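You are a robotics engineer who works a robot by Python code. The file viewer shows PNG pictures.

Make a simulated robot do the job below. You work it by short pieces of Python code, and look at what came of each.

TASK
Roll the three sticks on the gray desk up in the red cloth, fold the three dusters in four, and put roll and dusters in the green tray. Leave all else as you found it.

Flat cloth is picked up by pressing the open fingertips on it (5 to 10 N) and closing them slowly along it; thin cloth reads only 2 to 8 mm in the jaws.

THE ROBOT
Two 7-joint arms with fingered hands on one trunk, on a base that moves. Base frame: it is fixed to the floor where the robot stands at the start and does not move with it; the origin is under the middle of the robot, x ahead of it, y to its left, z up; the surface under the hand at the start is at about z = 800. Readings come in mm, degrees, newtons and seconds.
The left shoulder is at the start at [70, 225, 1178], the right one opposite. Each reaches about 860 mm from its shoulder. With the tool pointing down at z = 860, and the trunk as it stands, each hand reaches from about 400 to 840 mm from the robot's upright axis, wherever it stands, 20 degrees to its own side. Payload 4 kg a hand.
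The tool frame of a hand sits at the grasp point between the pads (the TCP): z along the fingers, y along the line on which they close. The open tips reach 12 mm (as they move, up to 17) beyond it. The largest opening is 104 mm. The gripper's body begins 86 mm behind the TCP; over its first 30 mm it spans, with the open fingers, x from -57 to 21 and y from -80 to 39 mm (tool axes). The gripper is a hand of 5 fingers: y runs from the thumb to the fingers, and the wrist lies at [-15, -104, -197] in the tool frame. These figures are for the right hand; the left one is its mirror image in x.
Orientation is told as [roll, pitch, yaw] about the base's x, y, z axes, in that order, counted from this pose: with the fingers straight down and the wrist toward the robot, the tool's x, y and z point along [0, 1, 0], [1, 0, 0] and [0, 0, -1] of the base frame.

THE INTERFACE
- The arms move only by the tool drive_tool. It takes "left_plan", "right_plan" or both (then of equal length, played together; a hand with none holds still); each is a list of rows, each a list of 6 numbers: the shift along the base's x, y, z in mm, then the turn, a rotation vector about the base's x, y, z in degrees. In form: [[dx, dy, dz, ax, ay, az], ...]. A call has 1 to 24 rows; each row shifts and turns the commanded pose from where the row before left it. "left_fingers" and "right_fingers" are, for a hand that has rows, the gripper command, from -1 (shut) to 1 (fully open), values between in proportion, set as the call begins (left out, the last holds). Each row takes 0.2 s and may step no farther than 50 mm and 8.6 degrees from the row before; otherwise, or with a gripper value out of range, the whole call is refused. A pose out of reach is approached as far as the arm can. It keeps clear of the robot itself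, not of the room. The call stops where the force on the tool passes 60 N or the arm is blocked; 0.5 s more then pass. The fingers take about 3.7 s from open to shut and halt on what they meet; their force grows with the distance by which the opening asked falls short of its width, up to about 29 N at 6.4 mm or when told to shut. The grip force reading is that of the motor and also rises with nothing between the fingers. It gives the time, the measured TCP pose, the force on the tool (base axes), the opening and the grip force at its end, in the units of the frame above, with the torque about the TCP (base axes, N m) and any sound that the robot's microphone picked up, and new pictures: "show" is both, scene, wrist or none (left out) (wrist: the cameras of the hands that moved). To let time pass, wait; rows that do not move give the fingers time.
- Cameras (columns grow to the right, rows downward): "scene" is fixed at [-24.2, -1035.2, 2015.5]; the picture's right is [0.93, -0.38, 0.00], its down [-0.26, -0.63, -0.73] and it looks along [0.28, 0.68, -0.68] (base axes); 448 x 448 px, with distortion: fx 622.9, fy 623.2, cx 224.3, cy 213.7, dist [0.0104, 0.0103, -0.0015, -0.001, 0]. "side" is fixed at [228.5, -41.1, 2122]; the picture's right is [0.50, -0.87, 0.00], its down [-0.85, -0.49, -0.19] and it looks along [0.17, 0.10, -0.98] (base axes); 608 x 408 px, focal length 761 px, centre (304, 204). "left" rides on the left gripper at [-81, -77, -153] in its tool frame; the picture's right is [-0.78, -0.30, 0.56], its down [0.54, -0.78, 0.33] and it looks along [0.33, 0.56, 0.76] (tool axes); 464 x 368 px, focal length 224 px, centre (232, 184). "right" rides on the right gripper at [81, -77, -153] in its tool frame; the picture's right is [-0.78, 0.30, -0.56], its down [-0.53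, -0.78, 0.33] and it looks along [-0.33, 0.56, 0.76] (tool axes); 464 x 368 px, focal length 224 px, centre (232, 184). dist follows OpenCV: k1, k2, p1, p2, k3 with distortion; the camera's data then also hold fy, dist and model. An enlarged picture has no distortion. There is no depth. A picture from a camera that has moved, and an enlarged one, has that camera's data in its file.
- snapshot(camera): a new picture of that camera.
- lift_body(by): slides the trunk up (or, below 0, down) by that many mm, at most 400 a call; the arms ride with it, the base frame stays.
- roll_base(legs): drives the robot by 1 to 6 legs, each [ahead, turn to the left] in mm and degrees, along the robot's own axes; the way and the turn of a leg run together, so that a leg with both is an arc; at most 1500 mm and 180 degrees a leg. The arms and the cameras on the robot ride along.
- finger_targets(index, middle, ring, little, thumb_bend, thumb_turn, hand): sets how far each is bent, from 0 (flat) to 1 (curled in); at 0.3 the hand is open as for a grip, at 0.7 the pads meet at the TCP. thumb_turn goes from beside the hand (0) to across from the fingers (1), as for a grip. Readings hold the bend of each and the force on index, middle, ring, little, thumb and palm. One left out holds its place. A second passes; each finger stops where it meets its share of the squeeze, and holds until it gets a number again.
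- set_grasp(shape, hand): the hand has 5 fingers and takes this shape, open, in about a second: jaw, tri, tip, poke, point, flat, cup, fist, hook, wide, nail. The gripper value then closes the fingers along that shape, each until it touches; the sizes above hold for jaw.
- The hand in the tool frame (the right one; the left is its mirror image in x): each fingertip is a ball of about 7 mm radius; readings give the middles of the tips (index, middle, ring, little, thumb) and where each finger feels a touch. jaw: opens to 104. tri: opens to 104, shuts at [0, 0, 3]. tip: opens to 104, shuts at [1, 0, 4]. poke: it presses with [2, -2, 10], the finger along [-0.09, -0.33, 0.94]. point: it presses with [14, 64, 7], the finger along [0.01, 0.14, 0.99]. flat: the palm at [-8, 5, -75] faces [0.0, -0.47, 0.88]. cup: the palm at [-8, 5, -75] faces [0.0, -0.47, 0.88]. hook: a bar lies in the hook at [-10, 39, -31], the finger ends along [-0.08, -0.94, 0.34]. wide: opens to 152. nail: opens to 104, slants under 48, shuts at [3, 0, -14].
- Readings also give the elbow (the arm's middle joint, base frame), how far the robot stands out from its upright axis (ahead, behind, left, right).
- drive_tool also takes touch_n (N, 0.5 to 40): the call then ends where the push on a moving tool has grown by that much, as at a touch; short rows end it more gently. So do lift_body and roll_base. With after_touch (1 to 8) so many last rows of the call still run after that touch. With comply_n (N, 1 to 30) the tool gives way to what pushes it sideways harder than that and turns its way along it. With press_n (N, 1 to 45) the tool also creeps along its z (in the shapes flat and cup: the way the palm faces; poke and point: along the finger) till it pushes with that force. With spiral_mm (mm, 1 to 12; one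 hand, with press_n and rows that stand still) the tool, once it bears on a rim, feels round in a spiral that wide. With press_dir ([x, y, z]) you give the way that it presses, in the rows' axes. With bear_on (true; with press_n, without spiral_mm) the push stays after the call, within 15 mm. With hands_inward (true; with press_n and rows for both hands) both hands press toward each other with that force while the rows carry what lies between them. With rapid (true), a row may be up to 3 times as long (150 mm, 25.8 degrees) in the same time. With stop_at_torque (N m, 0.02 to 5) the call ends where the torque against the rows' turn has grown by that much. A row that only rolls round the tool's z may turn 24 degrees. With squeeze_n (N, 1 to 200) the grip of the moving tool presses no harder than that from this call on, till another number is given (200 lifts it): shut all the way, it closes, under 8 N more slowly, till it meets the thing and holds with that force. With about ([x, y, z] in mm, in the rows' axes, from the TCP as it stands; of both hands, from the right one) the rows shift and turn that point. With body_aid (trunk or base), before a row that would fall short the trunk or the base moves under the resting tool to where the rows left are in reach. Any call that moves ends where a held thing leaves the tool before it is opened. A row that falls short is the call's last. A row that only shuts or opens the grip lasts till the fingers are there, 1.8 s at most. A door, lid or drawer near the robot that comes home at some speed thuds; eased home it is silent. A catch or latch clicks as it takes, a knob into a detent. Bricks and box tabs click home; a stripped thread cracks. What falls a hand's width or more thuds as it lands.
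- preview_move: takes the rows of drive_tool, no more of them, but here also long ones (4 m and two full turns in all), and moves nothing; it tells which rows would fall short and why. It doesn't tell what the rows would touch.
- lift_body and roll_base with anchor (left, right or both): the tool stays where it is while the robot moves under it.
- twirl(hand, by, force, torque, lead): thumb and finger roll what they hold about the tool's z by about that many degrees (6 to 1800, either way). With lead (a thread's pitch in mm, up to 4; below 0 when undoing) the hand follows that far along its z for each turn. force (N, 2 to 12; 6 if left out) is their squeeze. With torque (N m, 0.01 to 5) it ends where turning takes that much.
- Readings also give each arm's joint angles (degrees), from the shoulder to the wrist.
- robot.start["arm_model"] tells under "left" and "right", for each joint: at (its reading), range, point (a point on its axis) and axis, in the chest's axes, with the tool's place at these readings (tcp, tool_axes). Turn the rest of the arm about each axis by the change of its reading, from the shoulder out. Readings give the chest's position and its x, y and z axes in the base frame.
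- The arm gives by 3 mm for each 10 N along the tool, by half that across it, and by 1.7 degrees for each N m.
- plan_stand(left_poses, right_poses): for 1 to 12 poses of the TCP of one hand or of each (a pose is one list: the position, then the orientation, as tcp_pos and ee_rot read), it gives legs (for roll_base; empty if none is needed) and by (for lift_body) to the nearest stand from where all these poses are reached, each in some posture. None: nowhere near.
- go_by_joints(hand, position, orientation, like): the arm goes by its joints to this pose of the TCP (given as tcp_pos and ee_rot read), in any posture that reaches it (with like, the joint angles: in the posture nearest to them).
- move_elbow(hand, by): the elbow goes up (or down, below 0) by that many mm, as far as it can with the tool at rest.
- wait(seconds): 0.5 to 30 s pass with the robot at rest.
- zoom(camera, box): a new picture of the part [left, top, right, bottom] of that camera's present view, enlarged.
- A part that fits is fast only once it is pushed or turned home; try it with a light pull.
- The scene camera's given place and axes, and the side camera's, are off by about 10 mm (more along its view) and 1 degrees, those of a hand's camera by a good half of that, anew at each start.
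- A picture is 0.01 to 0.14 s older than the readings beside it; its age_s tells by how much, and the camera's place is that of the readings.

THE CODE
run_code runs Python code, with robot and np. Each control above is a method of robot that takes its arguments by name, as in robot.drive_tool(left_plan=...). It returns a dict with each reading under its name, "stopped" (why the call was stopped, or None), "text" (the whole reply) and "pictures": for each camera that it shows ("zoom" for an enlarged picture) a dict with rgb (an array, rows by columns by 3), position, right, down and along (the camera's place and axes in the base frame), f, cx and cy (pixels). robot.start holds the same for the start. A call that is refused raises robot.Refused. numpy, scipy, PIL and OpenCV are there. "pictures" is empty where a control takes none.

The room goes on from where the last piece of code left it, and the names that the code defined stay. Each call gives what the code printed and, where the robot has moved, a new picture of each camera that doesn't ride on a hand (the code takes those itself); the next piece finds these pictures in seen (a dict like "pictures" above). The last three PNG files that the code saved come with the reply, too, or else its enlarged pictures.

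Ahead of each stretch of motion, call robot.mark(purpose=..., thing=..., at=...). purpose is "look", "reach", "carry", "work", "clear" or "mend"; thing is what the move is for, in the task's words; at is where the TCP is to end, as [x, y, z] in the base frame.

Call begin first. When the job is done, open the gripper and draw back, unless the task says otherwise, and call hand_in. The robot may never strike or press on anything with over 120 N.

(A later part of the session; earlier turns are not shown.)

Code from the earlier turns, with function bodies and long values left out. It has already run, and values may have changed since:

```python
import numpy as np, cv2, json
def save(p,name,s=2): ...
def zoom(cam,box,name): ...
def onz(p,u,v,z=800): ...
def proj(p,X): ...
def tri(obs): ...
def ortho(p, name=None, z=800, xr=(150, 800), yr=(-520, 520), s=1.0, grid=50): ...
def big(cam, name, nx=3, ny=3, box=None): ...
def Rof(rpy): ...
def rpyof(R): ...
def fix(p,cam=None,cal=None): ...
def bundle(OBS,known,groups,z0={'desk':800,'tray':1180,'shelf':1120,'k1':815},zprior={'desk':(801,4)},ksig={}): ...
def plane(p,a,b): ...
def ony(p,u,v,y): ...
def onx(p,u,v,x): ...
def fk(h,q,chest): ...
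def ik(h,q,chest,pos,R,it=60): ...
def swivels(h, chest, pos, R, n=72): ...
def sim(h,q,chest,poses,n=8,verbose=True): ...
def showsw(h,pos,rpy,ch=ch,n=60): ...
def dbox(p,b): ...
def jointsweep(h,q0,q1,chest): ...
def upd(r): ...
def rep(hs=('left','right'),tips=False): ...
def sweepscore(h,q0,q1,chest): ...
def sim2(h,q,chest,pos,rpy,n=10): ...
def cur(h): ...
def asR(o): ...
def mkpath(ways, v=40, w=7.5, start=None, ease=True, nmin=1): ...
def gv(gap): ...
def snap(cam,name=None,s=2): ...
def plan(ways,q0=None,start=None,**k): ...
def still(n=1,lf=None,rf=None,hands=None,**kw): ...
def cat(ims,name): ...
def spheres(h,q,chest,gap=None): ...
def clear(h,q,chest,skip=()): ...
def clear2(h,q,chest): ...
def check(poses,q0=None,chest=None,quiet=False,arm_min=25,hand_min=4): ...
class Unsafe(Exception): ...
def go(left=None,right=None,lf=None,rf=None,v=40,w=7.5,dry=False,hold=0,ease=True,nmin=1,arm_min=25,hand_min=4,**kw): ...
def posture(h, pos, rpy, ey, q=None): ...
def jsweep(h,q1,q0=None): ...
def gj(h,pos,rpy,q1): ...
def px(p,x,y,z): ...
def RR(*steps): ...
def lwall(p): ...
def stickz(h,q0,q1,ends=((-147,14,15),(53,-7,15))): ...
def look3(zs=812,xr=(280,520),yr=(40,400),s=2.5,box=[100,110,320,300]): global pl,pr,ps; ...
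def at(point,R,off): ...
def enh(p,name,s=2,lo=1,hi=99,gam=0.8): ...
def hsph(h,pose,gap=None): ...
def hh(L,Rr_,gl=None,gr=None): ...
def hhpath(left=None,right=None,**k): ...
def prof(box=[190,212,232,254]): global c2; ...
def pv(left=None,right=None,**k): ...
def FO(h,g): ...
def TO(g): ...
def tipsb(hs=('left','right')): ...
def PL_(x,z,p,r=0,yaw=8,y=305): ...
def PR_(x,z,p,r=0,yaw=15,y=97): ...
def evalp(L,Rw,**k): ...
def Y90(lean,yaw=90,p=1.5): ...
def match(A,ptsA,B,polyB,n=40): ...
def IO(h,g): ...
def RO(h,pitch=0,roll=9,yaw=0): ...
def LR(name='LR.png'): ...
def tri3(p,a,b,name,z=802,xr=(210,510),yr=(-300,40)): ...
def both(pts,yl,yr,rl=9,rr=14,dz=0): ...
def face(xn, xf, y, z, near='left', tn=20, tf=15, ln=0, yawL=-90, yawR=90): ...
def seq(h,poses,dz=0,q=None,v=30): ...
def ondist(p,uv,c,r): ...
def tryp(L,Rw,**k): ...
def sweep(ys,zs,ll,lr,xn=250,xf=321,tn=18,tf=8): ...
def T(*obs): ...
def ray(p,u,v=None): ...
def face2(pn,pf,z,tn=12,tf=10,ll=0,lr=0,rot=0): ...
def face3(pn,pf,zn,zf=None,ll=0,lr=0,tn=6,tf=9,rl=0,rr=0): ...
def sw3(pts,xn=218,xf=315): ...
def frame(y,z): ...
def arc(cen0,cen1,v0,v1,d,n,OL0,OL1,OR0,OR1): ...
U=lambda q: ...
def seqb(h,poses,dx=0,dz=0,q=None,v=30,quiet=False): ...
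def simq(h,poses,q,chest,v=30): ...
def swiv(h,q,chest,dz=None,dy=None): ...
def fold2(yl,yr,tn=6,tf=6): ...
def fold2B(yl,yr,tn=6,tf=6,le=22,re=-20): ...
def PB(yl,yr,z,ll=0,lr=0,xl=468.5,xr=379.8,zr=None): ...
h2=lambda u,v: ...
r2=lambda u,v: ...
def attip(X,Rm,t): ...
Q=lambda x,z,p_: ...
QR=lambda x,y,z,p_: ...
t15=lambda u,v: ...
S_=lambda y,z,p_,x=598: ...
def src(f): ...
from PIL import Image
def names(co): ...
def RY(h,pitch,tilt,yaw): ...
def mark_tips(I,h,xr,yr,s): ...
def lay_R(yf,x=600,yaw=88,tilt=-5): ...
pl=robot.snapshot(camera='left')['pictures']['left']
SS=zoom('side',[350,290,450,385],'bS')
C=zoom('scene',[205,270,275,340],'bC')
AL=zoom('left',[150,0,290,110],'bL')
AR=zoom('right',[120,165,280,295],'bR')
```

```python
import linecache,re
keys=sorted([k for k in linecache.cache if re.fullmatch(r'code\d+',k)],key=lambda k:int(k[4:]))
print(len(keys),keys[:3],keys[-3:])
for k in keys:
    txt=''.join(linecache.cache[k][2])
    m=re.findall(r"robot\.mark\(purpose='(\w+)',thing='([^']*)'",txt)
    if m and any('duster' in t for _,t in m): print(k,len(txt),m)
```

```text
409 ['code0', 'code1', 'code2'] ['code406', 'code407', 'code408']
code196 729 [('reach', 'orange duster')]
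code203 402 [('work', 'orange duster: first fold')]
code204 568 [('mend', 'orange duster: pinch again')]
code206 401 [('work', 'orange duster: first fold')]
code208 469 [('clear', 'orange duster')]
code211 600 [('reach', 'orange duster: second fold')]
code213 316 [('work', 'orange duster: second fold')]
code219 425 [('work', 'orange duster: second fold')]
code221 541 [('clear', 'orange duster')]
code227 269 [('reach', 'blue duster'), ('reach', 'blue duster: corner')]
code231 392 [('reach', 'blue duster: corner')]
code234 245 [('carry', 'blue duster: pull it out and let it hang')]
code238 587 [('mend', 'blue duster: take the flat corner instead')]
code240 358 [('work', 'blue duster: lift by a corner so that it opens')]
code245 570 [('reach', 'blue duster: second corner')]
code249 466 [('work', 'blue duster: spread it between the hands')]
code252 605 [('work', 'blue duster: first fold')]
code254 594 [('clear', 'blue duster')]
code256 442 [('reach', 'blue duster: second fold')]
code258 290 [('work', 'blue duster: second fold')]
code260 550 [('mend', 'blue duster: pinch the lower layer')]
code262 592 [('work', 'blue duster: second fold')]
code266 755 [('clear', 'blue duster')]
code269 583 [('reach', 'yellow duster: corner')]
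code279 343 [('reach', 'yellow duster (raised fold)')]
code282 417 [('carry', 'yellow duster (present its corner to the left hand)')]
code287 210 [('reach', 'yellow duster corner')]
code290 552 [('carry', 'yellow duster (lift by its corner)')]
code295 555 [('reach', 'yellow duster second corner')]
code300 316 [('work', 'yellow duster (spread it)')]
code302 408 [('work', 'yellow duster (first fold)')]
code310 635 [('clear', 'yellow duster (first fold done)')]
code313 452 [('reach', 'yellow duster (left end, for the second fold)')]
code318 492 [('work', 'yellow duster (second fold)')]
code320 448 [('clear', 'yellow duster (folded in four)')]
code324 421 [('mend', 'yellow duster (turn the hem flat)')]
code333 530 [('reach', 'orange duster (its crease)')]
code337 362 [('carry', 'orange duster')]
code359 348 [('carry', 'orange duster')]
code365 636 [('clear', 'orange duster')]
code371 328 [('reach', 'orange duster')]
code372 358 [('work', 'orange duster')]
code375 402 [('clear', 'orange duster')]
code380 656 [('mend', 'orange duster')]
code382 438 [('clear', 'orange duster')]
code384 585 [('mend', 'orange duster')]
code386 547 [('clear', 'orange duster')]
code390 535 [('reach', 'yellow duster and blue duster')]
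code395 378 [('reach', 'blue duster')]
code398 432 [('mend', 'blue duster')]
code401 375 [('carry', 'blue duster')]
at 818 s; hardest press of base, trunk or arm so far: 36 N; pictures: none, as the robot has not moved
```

```python
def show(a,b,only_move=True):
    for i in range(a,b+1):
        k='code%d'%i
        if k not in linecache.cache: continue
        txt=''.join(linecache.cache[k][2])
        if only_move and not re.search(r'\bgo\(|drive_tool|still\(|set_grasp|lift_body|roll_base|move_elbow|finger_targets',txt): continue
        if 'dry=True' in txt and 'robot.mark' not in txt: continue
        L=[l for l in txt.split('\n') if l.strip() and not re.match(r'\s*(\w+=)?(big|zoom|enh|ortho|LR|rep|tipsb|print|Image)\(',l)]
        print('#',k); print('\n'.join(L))
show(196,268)
```

```text
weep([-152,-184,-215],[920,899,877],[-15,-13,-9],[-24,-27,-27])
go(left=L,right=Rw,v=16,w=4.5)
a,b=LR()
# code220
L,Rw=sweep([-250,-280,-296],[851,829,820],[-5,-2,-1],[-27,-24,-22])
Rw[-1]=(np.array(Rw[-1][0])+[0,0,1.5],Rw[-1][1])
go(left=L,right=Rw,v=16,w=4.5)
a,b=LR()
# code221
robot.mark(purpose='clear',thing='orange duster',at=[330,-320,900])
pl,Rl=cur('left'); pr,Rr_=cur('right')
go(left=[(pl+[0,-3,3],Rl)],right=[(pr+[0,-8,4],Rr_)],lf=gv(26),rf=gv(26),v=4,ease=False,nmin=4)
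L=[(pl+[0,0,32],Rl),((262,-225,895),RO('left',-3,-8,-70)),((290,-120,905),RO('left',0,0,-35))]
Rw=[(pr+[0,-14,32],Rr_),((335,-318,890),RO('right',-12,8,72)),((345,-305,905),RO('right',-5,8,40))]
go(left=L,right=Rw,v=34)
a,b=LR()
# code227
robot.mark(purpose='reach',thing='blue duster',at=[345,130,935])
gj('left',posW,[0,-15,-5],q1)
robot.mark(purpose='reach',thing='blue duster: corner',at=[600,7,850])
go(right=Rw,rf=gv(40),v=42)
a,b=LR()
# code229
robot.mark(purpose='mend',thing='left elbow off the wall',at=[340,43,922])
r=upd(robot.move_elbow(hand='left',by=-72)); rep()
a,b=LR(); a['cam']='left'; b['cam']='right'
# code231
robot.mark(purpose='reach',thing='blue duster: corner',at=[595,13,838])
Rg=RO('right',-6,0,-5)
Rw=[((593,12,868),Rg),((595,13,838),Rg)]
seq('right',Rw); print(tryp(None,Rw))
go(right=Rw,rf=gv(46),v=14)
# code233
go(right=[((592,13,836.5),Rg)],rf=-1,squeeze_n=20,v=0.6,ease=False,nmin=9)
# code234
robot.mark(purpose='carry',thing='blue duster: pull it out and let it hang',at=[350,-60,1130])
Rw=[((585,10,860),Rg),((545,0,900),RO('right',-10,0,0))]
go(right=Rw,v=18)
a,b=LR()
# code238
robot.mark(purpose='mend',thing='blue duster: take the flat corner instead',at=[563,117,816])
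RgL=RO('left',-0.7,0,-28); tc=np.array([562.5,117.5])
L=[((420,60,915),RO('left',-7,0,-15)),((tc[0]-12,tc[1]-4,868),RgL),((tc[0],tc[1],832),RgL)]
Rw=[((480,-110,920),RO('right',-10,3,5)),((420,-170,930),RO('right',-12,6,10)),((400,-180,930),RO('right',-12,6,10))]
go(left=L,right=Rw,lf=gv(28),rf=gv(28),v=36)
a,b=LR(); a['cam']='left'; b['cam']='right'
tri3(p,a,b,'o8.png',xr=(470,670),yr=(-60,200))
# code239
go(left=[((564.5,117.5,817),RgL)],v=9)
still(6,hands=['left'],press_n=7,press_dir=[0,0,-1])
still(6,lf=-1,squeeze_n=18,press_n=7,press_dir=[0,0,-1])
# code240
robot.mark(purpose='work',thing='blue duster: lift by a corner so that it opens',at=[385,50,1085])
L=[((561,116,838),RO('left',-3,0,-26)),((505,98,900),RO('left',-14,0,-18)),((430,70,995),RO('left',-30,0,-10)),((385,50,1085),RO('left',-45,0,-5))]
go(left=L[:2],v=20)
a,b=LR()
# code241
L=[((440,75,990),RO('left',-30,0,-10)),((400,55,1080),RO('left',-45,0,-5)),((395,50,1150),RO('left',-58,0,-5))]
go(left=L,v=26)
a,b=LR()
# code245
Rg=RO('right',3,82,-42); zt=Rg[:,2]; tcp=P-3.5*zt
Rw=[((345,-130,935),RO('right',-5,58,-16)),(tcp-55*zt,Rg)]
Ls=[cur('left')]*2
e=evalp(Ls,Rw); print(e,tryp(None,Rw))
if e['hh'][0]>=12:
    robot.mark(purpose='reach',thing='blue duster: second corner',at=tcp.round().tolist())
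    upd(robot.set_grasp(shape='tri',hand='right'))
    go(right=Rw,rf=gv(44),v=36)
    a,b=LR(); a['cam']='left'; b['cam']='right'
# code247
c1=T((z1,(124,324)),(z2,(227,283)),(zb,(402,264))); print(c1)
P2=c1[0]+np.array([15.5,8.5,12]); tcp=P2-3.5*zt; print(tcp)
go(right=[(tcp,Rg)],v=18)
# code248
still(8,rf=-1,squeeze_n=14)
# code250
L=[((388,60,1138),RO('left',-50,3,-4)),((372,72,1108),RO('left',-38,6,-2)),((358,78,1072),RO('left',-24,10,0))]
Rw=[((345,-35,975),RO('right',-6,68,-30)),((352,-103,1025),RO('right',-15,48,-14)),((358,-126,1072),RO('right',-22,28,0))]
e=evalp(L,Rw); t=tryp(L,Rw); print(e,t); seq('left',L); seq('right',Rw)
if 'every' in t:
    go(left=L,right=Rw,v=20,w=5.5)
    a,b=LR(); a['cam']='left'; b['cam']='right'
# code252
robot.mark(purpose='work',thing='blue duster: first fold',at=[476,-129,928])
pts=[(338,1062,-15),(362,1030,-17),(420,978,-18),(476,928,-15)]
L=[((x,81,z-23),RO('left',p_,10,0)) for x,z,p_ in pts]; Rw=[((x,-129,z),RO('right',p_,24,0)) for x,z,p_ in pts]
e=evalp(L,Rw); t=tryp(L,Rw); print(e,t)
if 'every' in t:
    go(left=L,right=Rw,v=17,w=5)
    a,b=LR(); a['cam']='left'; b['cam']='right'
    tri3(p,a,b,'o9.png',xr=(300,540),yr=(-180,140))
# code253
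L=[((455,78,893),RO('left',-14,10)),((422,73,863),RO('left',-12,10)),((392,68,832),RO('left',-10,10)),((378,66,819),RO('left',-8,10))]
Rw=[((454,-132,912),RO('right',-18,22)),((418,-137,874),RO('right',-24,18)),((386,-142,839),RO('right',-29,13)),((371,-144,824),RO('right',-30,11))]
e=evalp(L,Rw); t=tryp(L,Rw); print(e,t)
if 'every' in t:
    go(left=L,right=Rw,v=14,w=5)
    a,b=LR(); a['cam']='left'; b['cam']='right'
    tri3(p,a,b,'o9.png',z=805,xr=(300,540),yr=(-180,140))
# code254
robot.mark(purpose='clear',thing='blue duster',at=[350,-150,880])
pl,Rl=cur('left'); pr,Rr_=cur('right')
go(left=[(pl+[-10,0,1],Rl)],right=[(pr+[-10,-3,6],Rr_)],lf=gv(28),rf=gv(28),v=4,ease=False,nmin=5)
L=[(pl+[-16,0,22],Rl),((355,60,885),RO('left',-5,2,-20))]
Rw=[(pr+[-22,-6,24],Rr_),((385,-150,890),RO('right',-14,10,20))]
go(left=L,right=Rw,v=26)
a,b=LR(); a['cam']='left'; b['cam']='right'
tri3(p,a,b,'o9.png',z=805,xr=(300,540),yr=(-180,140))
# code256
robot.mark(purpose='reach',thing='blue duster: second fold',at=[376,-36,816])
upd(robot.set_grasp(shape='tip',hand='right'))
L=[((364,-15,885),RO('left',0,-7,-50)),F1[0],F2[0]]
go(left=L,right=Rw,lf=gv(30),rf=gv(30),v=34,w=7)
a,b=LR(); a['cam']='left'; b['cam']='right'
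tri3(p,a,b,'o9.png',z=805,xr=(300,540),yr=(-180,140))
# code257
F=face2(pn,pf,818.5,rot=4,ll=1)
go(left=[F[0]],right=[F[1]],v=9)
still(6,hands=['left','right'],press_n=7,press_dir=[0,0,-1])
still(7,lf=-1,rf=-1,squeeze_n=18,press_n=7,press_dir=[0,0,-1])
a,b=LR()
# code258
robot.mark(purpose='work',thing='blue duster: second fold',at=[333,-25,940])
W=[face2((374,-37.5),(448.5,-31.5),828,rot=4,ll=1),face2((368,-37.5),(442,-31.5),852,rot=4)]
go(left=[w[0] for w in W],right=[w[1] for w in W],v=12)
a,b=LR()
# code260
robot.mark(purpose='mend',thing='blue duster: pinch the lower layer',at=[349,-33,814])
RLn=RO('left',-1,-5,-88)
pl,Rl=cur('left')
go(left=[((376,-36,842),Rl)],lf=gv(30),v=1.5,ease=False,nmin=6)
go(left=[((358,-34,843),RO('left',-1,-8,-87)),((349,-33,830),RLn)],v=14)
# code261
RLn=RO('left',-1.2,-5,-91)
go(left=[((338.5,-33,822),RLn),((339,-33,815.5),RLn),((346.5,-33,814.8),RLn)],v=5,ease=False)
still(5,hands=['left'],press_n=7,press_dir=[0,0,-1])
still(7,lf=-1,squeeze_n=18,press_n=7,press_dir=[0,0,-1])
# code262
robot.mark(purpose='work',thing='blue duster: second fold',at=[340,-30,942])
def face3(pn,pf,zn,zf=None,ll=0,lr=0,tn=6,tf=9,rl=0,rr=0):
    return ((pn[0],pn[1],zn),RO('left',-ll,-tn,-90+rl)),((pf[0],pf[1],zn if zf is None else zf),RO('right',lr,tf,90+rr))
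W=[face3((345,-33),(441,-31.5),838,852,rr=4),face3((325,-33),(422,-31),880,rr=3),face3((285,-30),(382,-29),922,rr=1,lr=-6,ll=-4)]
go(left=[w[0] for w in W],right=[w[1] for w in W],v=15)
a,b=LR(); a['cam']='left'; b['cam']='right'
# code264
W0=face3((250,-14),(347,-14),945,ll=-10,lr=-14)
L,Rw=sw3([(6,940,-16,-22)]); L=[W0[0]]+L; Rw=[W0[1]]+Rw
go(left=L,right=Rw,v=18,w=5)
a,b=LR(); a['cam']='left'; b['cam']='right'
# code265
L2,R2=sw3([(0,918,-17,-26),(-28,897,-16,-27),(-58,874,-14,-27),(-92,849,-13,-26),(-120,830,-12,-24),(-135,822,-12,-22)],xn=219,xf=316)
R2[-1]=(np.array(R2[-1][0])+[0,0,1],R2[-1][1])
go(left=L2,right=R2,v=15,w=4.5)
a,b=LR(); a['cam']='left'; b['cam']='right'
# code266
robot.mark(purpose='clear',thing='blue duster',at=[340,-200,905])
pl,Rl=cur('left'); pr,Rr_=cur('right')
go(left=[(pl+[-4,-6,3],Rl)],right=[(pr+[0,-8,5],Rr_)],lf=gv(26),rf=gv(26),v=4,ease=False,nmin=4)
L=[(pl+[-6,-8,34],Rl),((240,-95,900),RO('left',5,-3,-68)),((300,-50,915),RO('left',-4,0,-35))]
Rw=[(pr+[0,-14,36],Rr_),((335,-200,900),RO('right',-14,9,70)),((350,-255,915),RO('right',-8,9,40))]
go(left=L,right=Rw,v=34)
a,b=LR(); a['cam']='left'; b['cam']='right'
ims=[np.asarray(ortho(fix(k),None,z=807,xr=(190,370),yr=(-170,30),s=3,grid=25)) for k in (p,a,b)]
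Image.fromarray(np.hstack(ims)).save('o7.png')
at 818 s; hardest press of base, trunk or arm so far: 36 N; pictures: none, as the robot has not moved
```

```python
Rm=RO('left',-1.3,0,-88)
WL=[([428,-70,846],RO('left',-3,0,-88)),([428,-88,832],Rm)]
WR=[([300,-205,1062],RO('right',4,-3,90)),([283,-235,1045],RO('right',2,-2,90))]
print(evalp(WL,WR,v=12)); seq('left',WL+[([428,-88,813],Rm)])
robot.mark(purpose='reach',thing='yellow duster',at=[428,-88,814])
go(WL,WR,lf=gv(52),v=12,hand_min=-10)
rep(tips=True); tipsb(('left',))
AL=zoom('left',[130,100,360,290],'yL'); AL['cam']='left'; enh(AL,'yL_e',s=2)
I1=ortho(fix(AL),None,z=806,xr=(350,510),yr=(-200,0),s=4,grid=20); mark_tips(I1,'left',(350,510),(-200,0),4); I1.save('tips.png')
```

```text
{'left': (90, 66, 242, 21, np.float64(0.0)), 'right': (184, 117, -516, 18, np.float64(0.0)), 'hh': (168, 12, 2)}
   left [428 -70 846] q [ 33.   3. -60.  49.  73. -46. -69.] elb [ 222.  226. 1168.] err 0.0 mg 26 arm 90 ('fore0.8', 'shelf') hand 79 ('hand10', 'desk')
   left [428 -88 832] q [ 34.  -2. -61.  41.  72. -44. -71.] elb [ 228.  196. 1173.] err 0.0 mg 21 arm 94 ('fore0.8', 'shelf') hand 66 ('hand10', 'desk')
   left [428 -88 813] q [ 35.  -6. -59.  32.  76. -42. -79.] elb [ 229.  175. 1177.] err 0.0 mg 17 arm 103 ('fore0.8', 'shelf') hand 47 ('hand10', 'desk')
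t 820.5 stopped None chest [-36.3, -0.2, 1439.3]
left [428.4, -88.1, 832.2] [-0.1, -1.5, -88.0] F [-0.2, 0.0, -1.0] gap 49.4 grip 0.0 ff [0.1, 0.0, 0.0, 0.0, 0.0, 0.0] 
   q [35.1, -1.7, -62.7, 41.0, 74.4, -43.4, -71.0] elbow [230.0, 197.0, 1175.0] clear 92 ('fore0.8', 'shelf')
   tips [[-9.0, 33.0, 3.5], [9.0, 33.6, 3.5], [24.4, -6.5, -54.9], [37.4, -7.3, -61.7], [-0.2, -33.3, 2.8]] bend [0.5, 0.5, 0.95, 0.96, 0.51, 1.0]
right [282.9, -234.7, 1045.3] [-2.0, 2.2, 89.8] F [0.9, 0.5, 1.4] gap 0.0 grip 16.1 ff [0.0, 0.0, 0.0, 0.0, 0.1, 0.0] 
   q [36.3, 76.4, -71.2, 123.6, 89.6, -43.9, -56.7] elbow [95.0, -541.0, 1366.0] clear 150 ('hand13', 'shelf')
   tips [[8.4, 0.4, 3.3], [-6.8, 0.2, 3.5], [-25.5, -3.9, -65.7], [-37.1, -5.3, -71.2], [0.1, -7.5, 3.6]] bend [0.71, 0.72, 1.0, 1.0, 0.7, 1.0]
left [[420.6, -121.5, 829.6], [438.6, -121.4, 829.6], [452.6, -79.3, 886.9], [465.6, -77.9, 893.6], [427.0, -54.9, 828.5]]
yL (368, 464, 3) 434.6 206.8 162.7
at 821 s; hardest press of base, trunk or arm so far: 36 N; pictures: scene, side, yL.png, yL_e.png, tips.png
```

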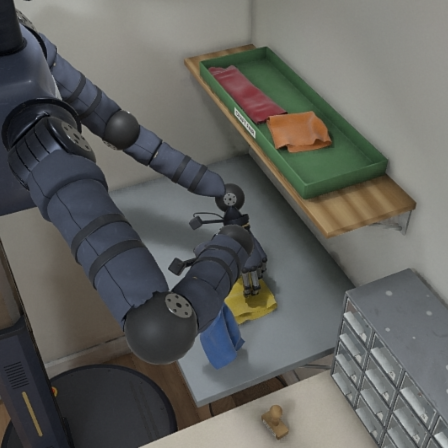

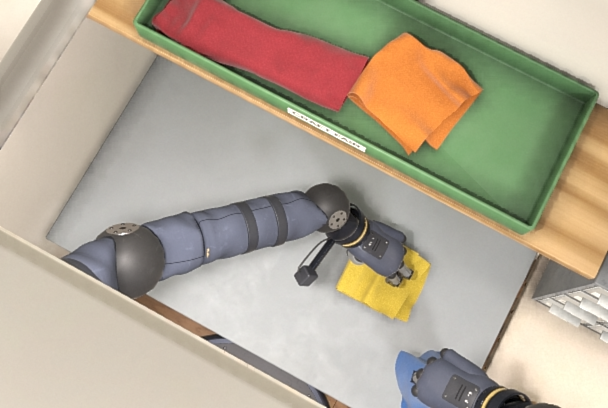

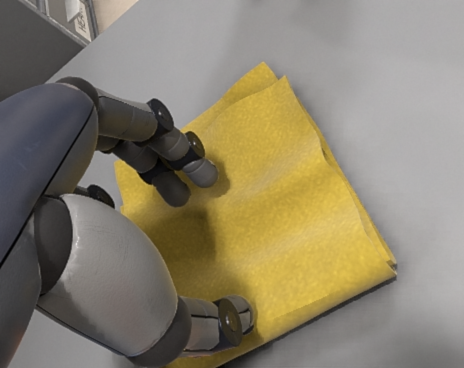

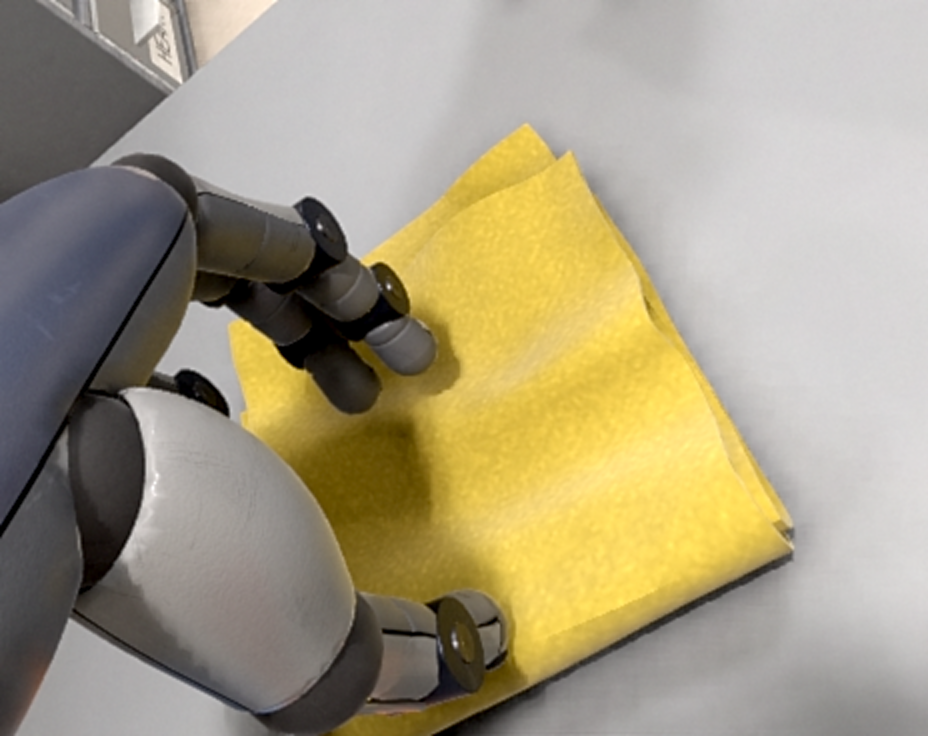

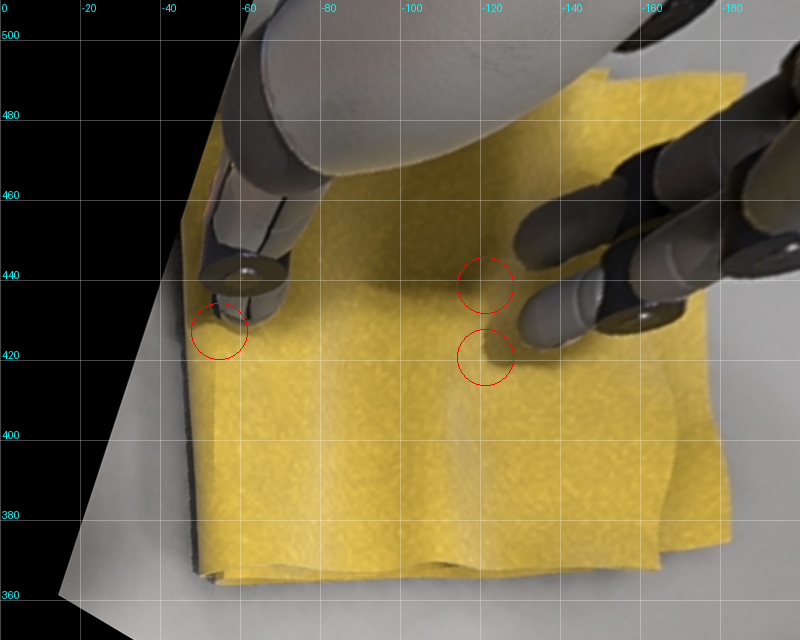

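```python
go(left=[([428,-88.5,816],Rm)],v=9,hand_min=-10)
r=upd(robot.drive_tool(left_plan=[[0,0,-1.5,0,0,0]]*2+[[0]*6]*4,press_n=8,press_dir=[0,0,-1]))
rep(('left',),tips=True); tipsb(('left',))
r=still(12,lf=-1,squeeze_n=18,press_n=8,press_dir=[0,0,-1])
rep(('left',),tips=True); tipsb(('left',))
AL=zoom('left',[150,110,380,300],'yL'); AL['cam']='left'; enh(AL,'yL_e',s=2)
C2=zoom('scene',[222,270,282,330],'yC2'); C2['cam']='scene'; enh(C2,'yC2_e',s=2)
Image.open('yL_e.png').save('yL_e_.png')
```

```text
t 826.9 stopped None chest [-37.5, -0.0, 1439.2]
left [428.1, -88.9, 814.3] [0.1, -1.0, -88.0] F [-1.9, 1.1, 6.7] gap 51.9 grip 0.0 ff [0.0, 0.0, 0.0, 0.0, 0.1, 0.0] 
   q [36.9, -4.9, -66.7, 32.1, 82.1, -40.2, -77.3] elbow [237.0, 178.0, 1183.0] clear 101 ('fore0.8', 'shelf')
   tips [[-7.5, 33.2, 3.6], [8.5, 33.6, 3.9], [24.4, -6.5, -54.9], [37.4, -7.3, -61.7], [0.7, -34.2, 2.9]] bend [0.5, 0.5, 0.95, 0.96, 0.5, 1.0]
left [[421.8, -122.4, 811.3], [437.8, -122.2, 811.0], [452.1, -80.6, 869.1], [465.1, -79.2, 875.9], [427.6, -54.8, 810.8]]
{'left_mean force': [-0.71, 1.98, 8.1], 'right_mean force': [1.13, -0.31, 1.51], 'hardest press of base, trunk or arm so far': '36 N', 'stops so far': 2}
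t 832.0 stopped None chest [-37.4, -0.1, 1439.3]
left [428.4, -89.5, 814.4] [0.1, -1.1, -88.0] F [-0.7, 1.7, 8.5] gap 0.0 grip 17.8 ff [0.0, 0.1, 0.1, 0.0, 0.0, 0.1] 
   q [36.9, -5.0, -66.4, 31.9, 82.2, -40.2, -77.6] elbow [236.0, 178.0, 1183.0] clear 101 ('fore0.8', 'shelf')
   tips [[-8.1, -2.5, 2.5], [8.8, -3.9, 2.2], [25.5, -4.7, -64.7], [37.0, -5.8, -70.1], [-1.0, -19.2, 2.4]] bend [0.72, 0.73, 1.0, 1.0, 0.59, 1.0]
left [[420.2, -87.3, 811.8], [437.1, -85.3, 812.1], [453.6, -82.7, 879.0], [465.0, -81.1, 884.4], [426.7, -70.4, 811.6]]
yL (368, 464, 3) 434.6 168.1 143.3
yC2 (448, 448, 3) 4647.8 16.9 -419.9
at 832 s; hardest press of base, trunk or arm so far: 36 N; pictures: scene, side, yC2.png, yC2_e.png, yL_e_.png
```

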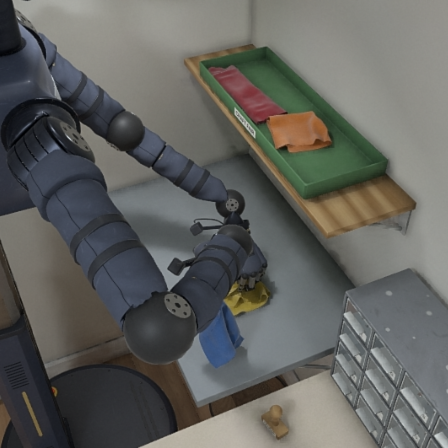

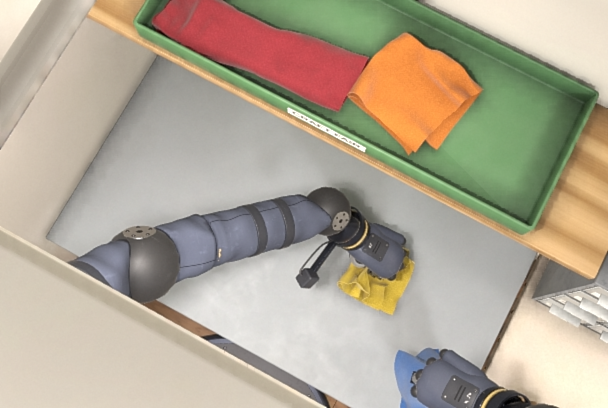

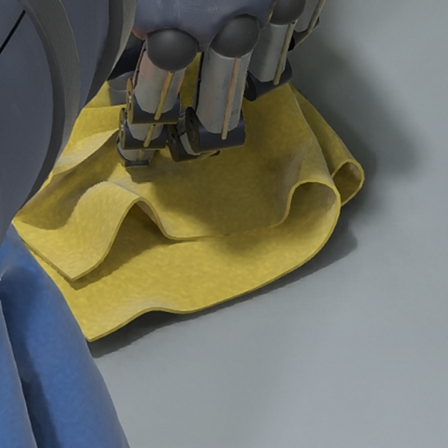

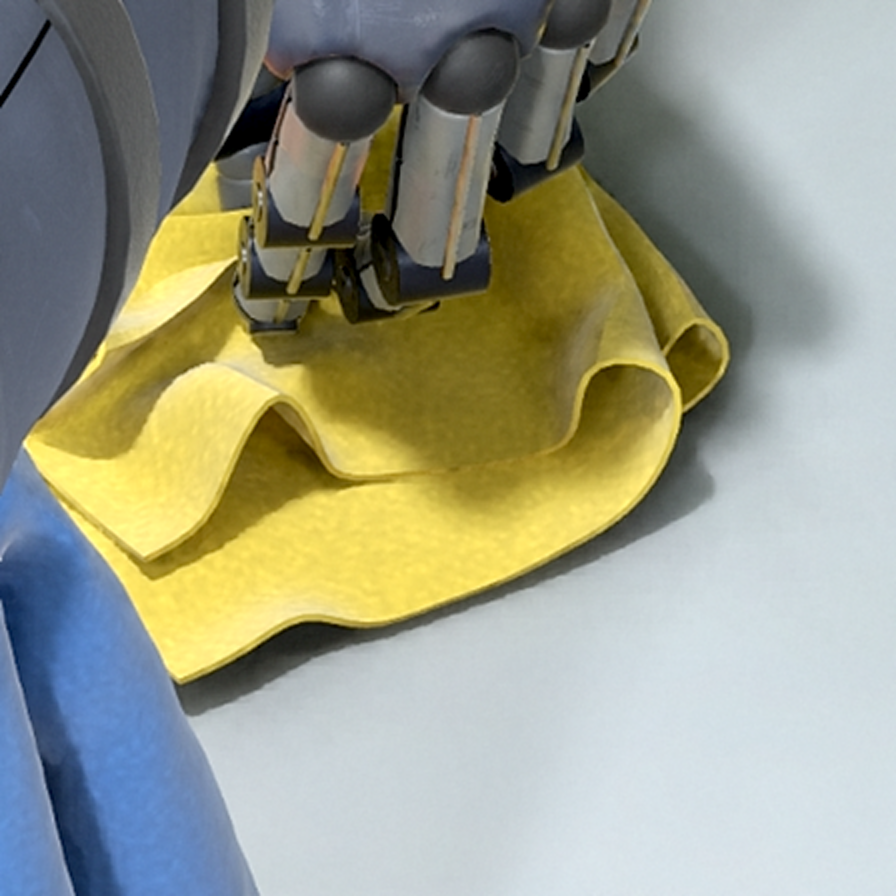

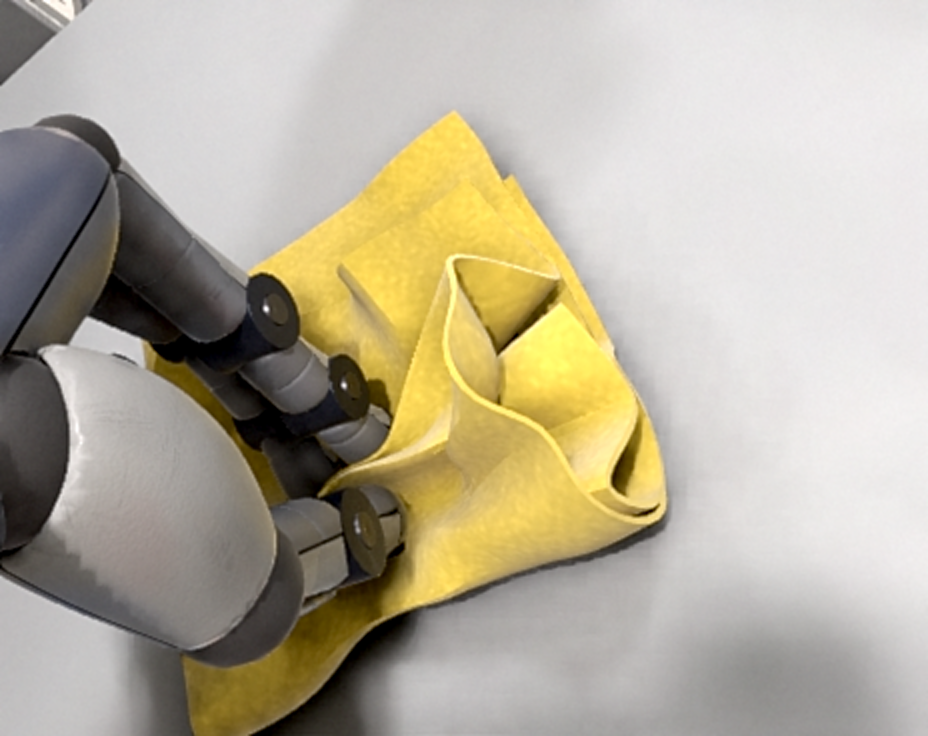

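```python
AL=zoom('left',[225,130,325,260],'yL'); AL['cam']='left'; enh(AL,'yL_e',s=2.5)
I1=ortho(fix(AL),None,z=803,xr=(350,450),yr=(-190,-20),s=6,grid=20); mark_tips(I1,'left',(350,450),(-190,-20),6); I1.save('tips.png')
SS=big('side','yS',2,2,box=[330,230,430,325])
Image.open('yL_e.png').save('yL_e_.png')
```

```text
yL (368, 464, 3) 635.2 110.3 152.9
at 832 s; hardest press of base, trunk or arm so far: 36 N; pictures: tips.png, yS.png, yL_e_.png
```

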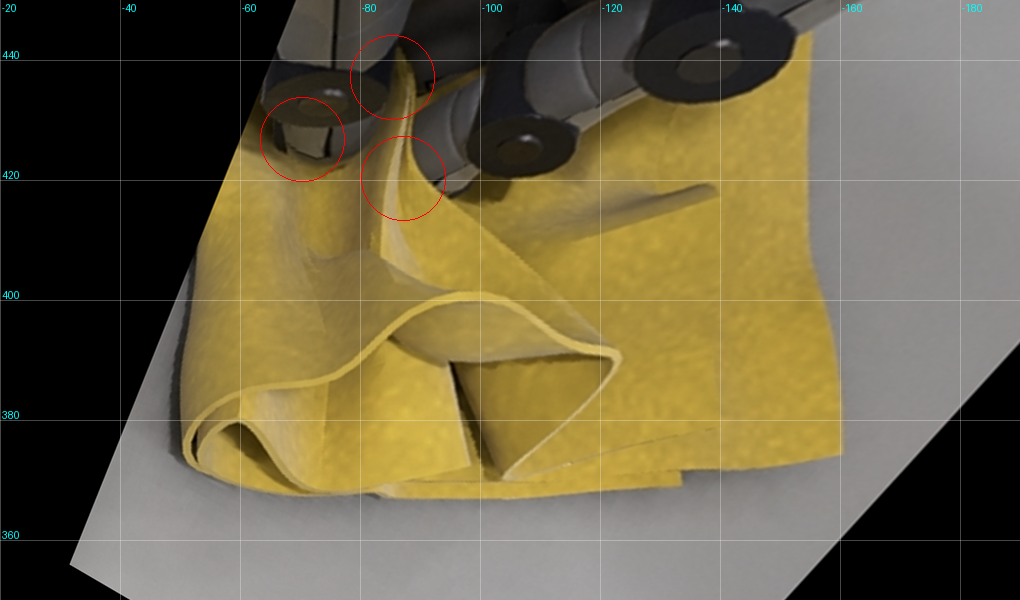

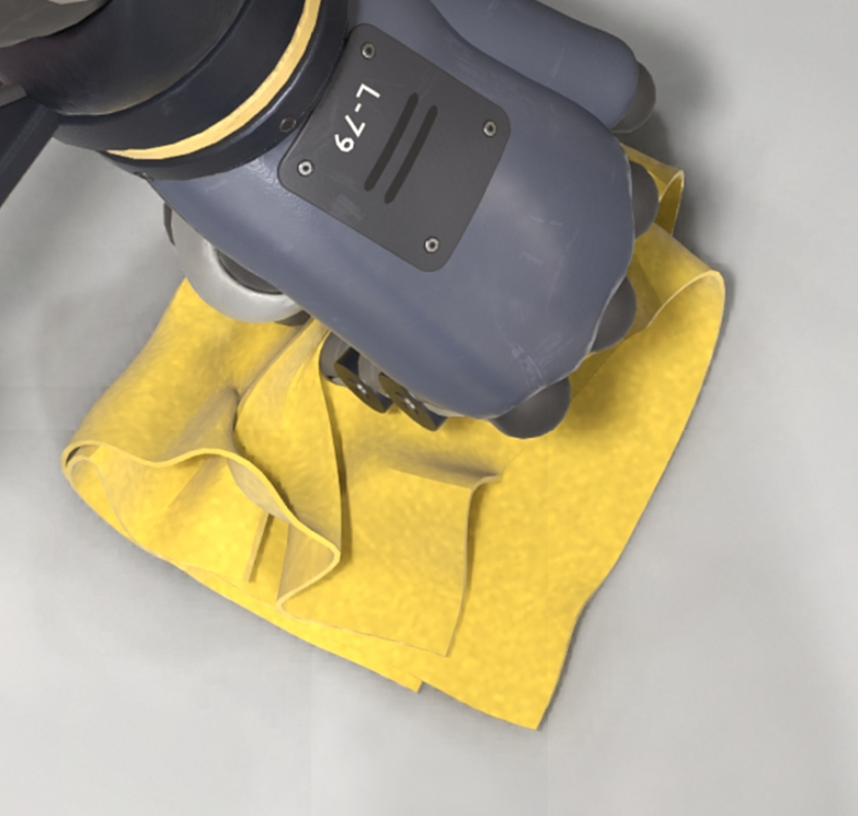

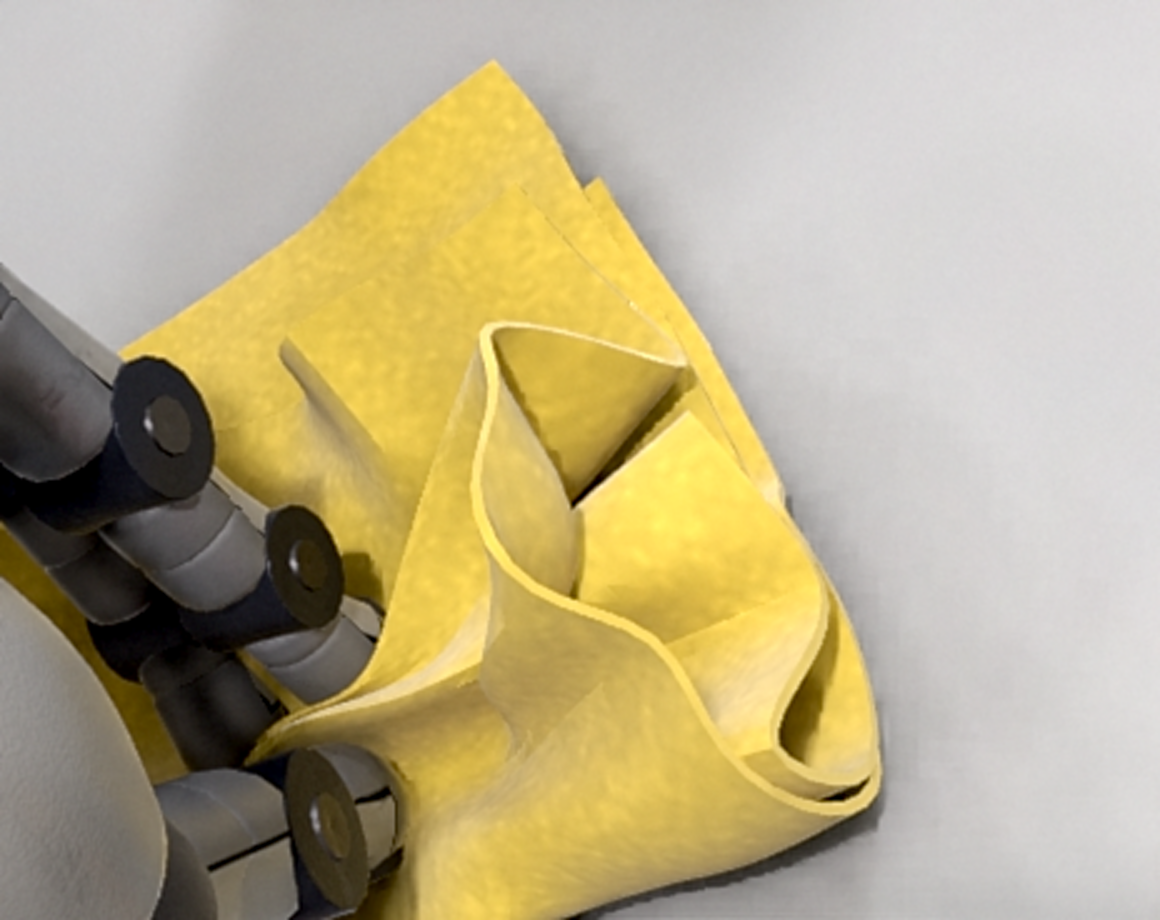

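```python
robot.mark(purpose='carry',thing='yellow duster',at=[618,200,1215])
pa,Ra=cur('left')
go(left=[(pa+[0,0,27],Ra)],v=7,hand_min=-10)
rep(('left',),tips=True)
AL=zoom('left',[190,120,350,280],'yL'); AL['cam']='left'; enh(AL,'yL_e',s=2.5)
C2=zoom('scene',[222,270,282,330],'yC2'); C2['cam']='scene'; enh(C2,'yC2_e',s=2)
pr=robot.snapshot(camera='right')['pictures']['right']; pr['cam']='right'
u,v=[int(a) for a in proj(fix(pr),np.array([428,-90,820.]))]; print(u,v)
AR=zoom('right',[max(u-50,0),max(v-40,0),min(u+50,464),min(v+40,368)],'yR'); AR['cam']='right'; enh(AR,'yR_e',s=2)
for n_ in ('yL_e','yC2_e','yR_e'): Image.open(n_+'.png').save(n_+'_.png')
```

```text
t 833.7 stopped None chest [-36.1, -0.2, 1439.3]
left [427.3, -87.7, 837.2] [0.0, -1.1, -88.1] F [0.0, 0.2, -0.8] gap 0.0 grip 18.2 ff [0.0, 0.1, 0.1, 0.0, 0.1, 0.0] 
   q [38.4, 0.7, -73.0, 43.7, 81.1, -39.9, -66.6] elbow [244.0, 210.0, 1184.0] clear 86 ('fore0.8', 'shelf')
   tips [[-8.1, -2.5, 2.5], [8.8, -3.9, 2.2], [25.5, -4.7, -64.7], [37.0, -5.8, -70.1], [-1.0, -19.2, 2.4]] bend [0.72, 0.73, 1.0, 1.0, 0.61, 1.0]
yL (368, 464, 3) 516.1 144.6 147.2
yC2 (448, 448, 3) 4647.8 16.9 -419.9
248 209
yR (368, 464, 3) 1032.2 158.4 69.0
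at 834 s; hardest press of base, trunk or arm so far: 36 N; pictures: scene, side, yL_e_.png, yC2_e_.png, yR_e_.png
```

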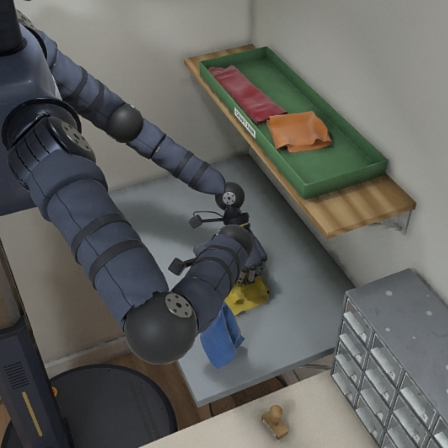

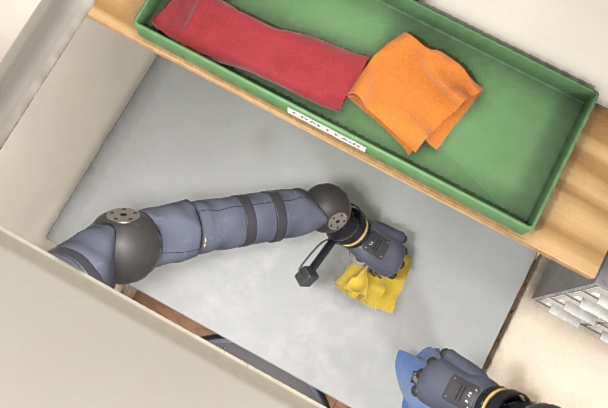

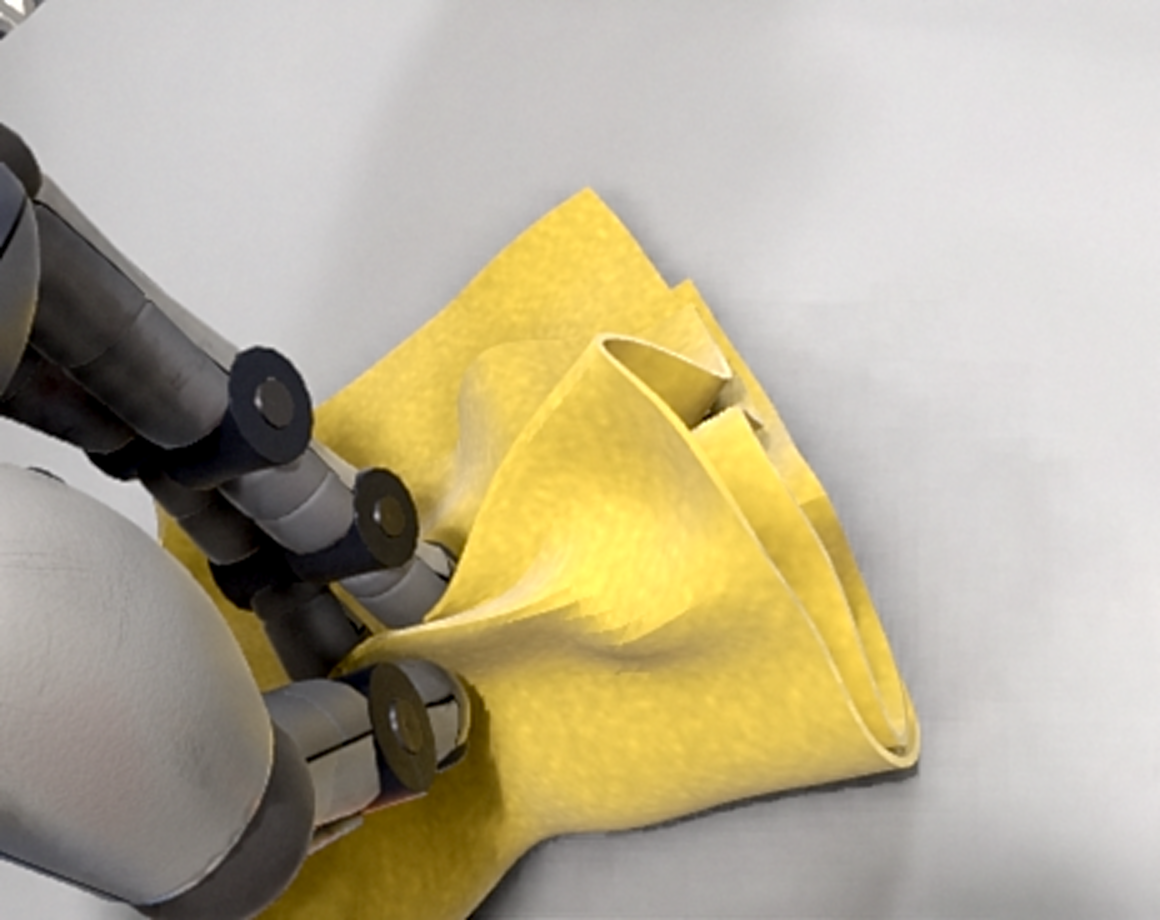

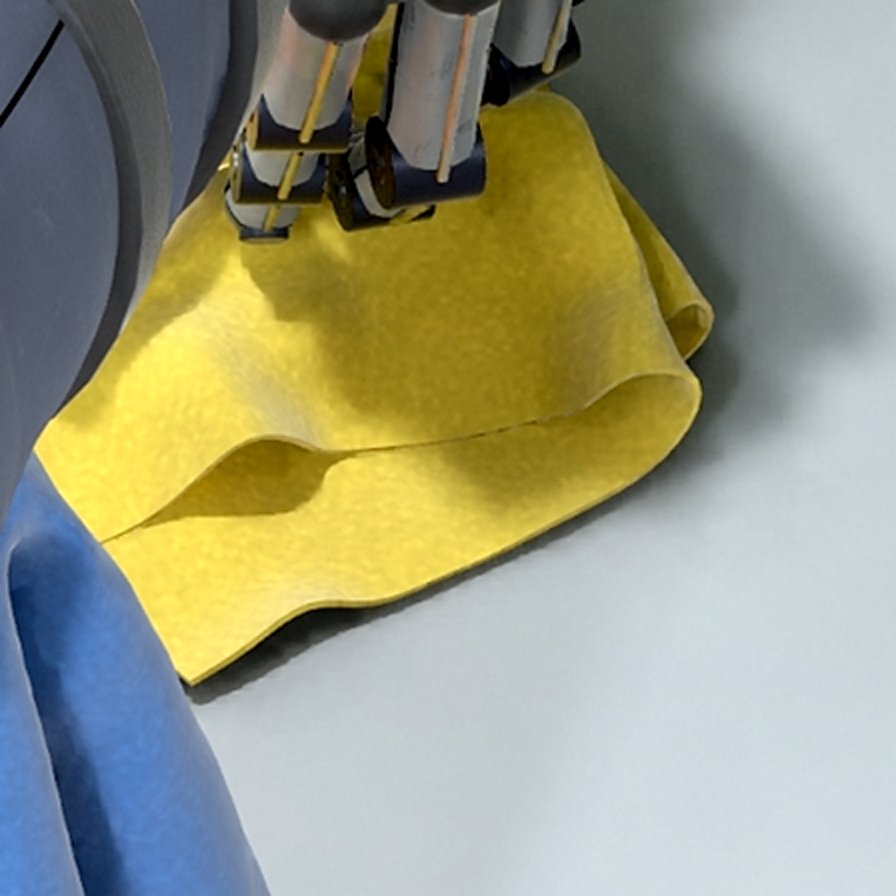

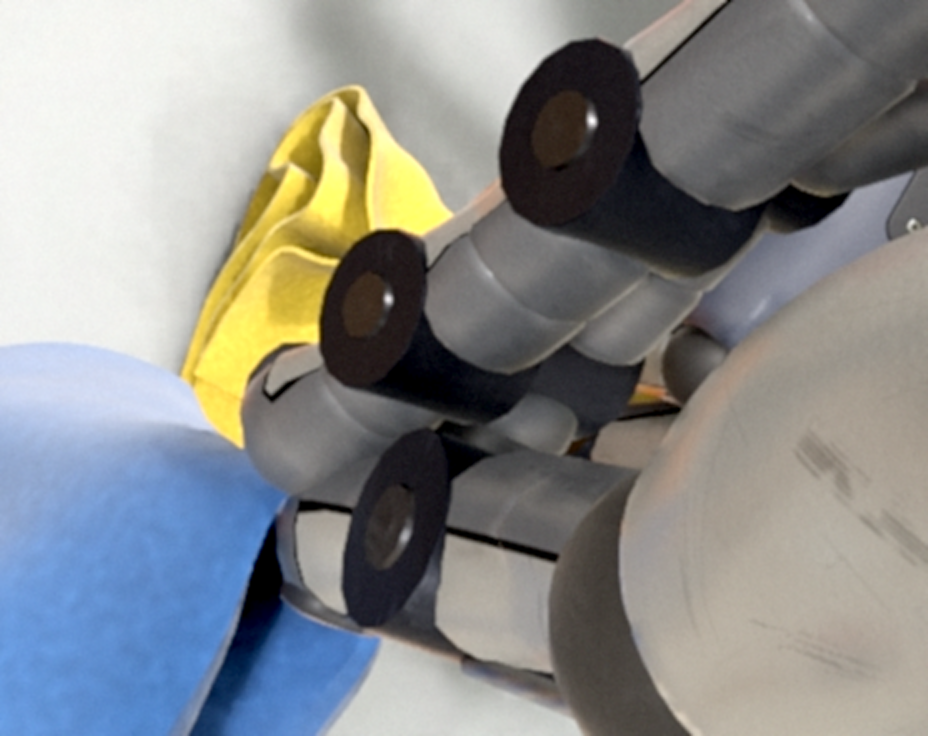

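```python
AR0=zoom('right',[205,165,267,222],'yR0'); AR0['cam']='right'; enh(AR0,'yR0_e',s=2)
pa,Ra=cur('left')
go(left=[(pa+[-1,0,24],Ra)],v=7,hand_min=-10)
rep(('left',),tips=True)
AR=zoom('right',[205,165,267,222],'yR'); AR['cam']='right'; enh(AR,'yR_e',s=2)
AL=zoom('left',[180,120,340,280],'yL'); AL['cam']='left'; enh(AL,'yL_e',s=2.5)
for n_ in ('yR0_e','yR_e','yL_e'): Image.open(n_+'.png').save(n_+'_.png')
```

```text
yR0 (368, 464, 3) 1448.6 206.2 122.7
t 835.6 stopped None chest [-36.2, -0.1, 1439.3]
left [426.9, -88.2, 861.5] [0.0, -1.1, -88.0] F [0.1, -0.8, -1.2] gap 0.0 grip 18.6 ff [0.0, 0.1, 0.0, 0.0, 0.0, 0.0] 
   q [39.5, 4.0, -74.3, 51.9, 77.4, -41.3, -58.8] elbow [248.0, 229.0, 1188.0] clear 73 ('fore0.8', 'shelf')
   tips [[-8.1, -2.5, 2.5], [8.8, -3.9, 2.2], [25.5, -4.7, -64.7], [37.0, -5.8, -70.1], [-1.0, -19.2, 2.4]] bend [0.72, 0.73, 1.0, 1.0, 0.61, 1.0]
yR (368, 464, 3) 1448.6 206.2 122.7
yL (368, 464, 3) 516.1 167.6 147.2
at 836 s; hardest press of base, trunk or arm so far: 36 N; pictures: scene, side, yR0_e_.png, yR_e_.png, yL_e_.png
```

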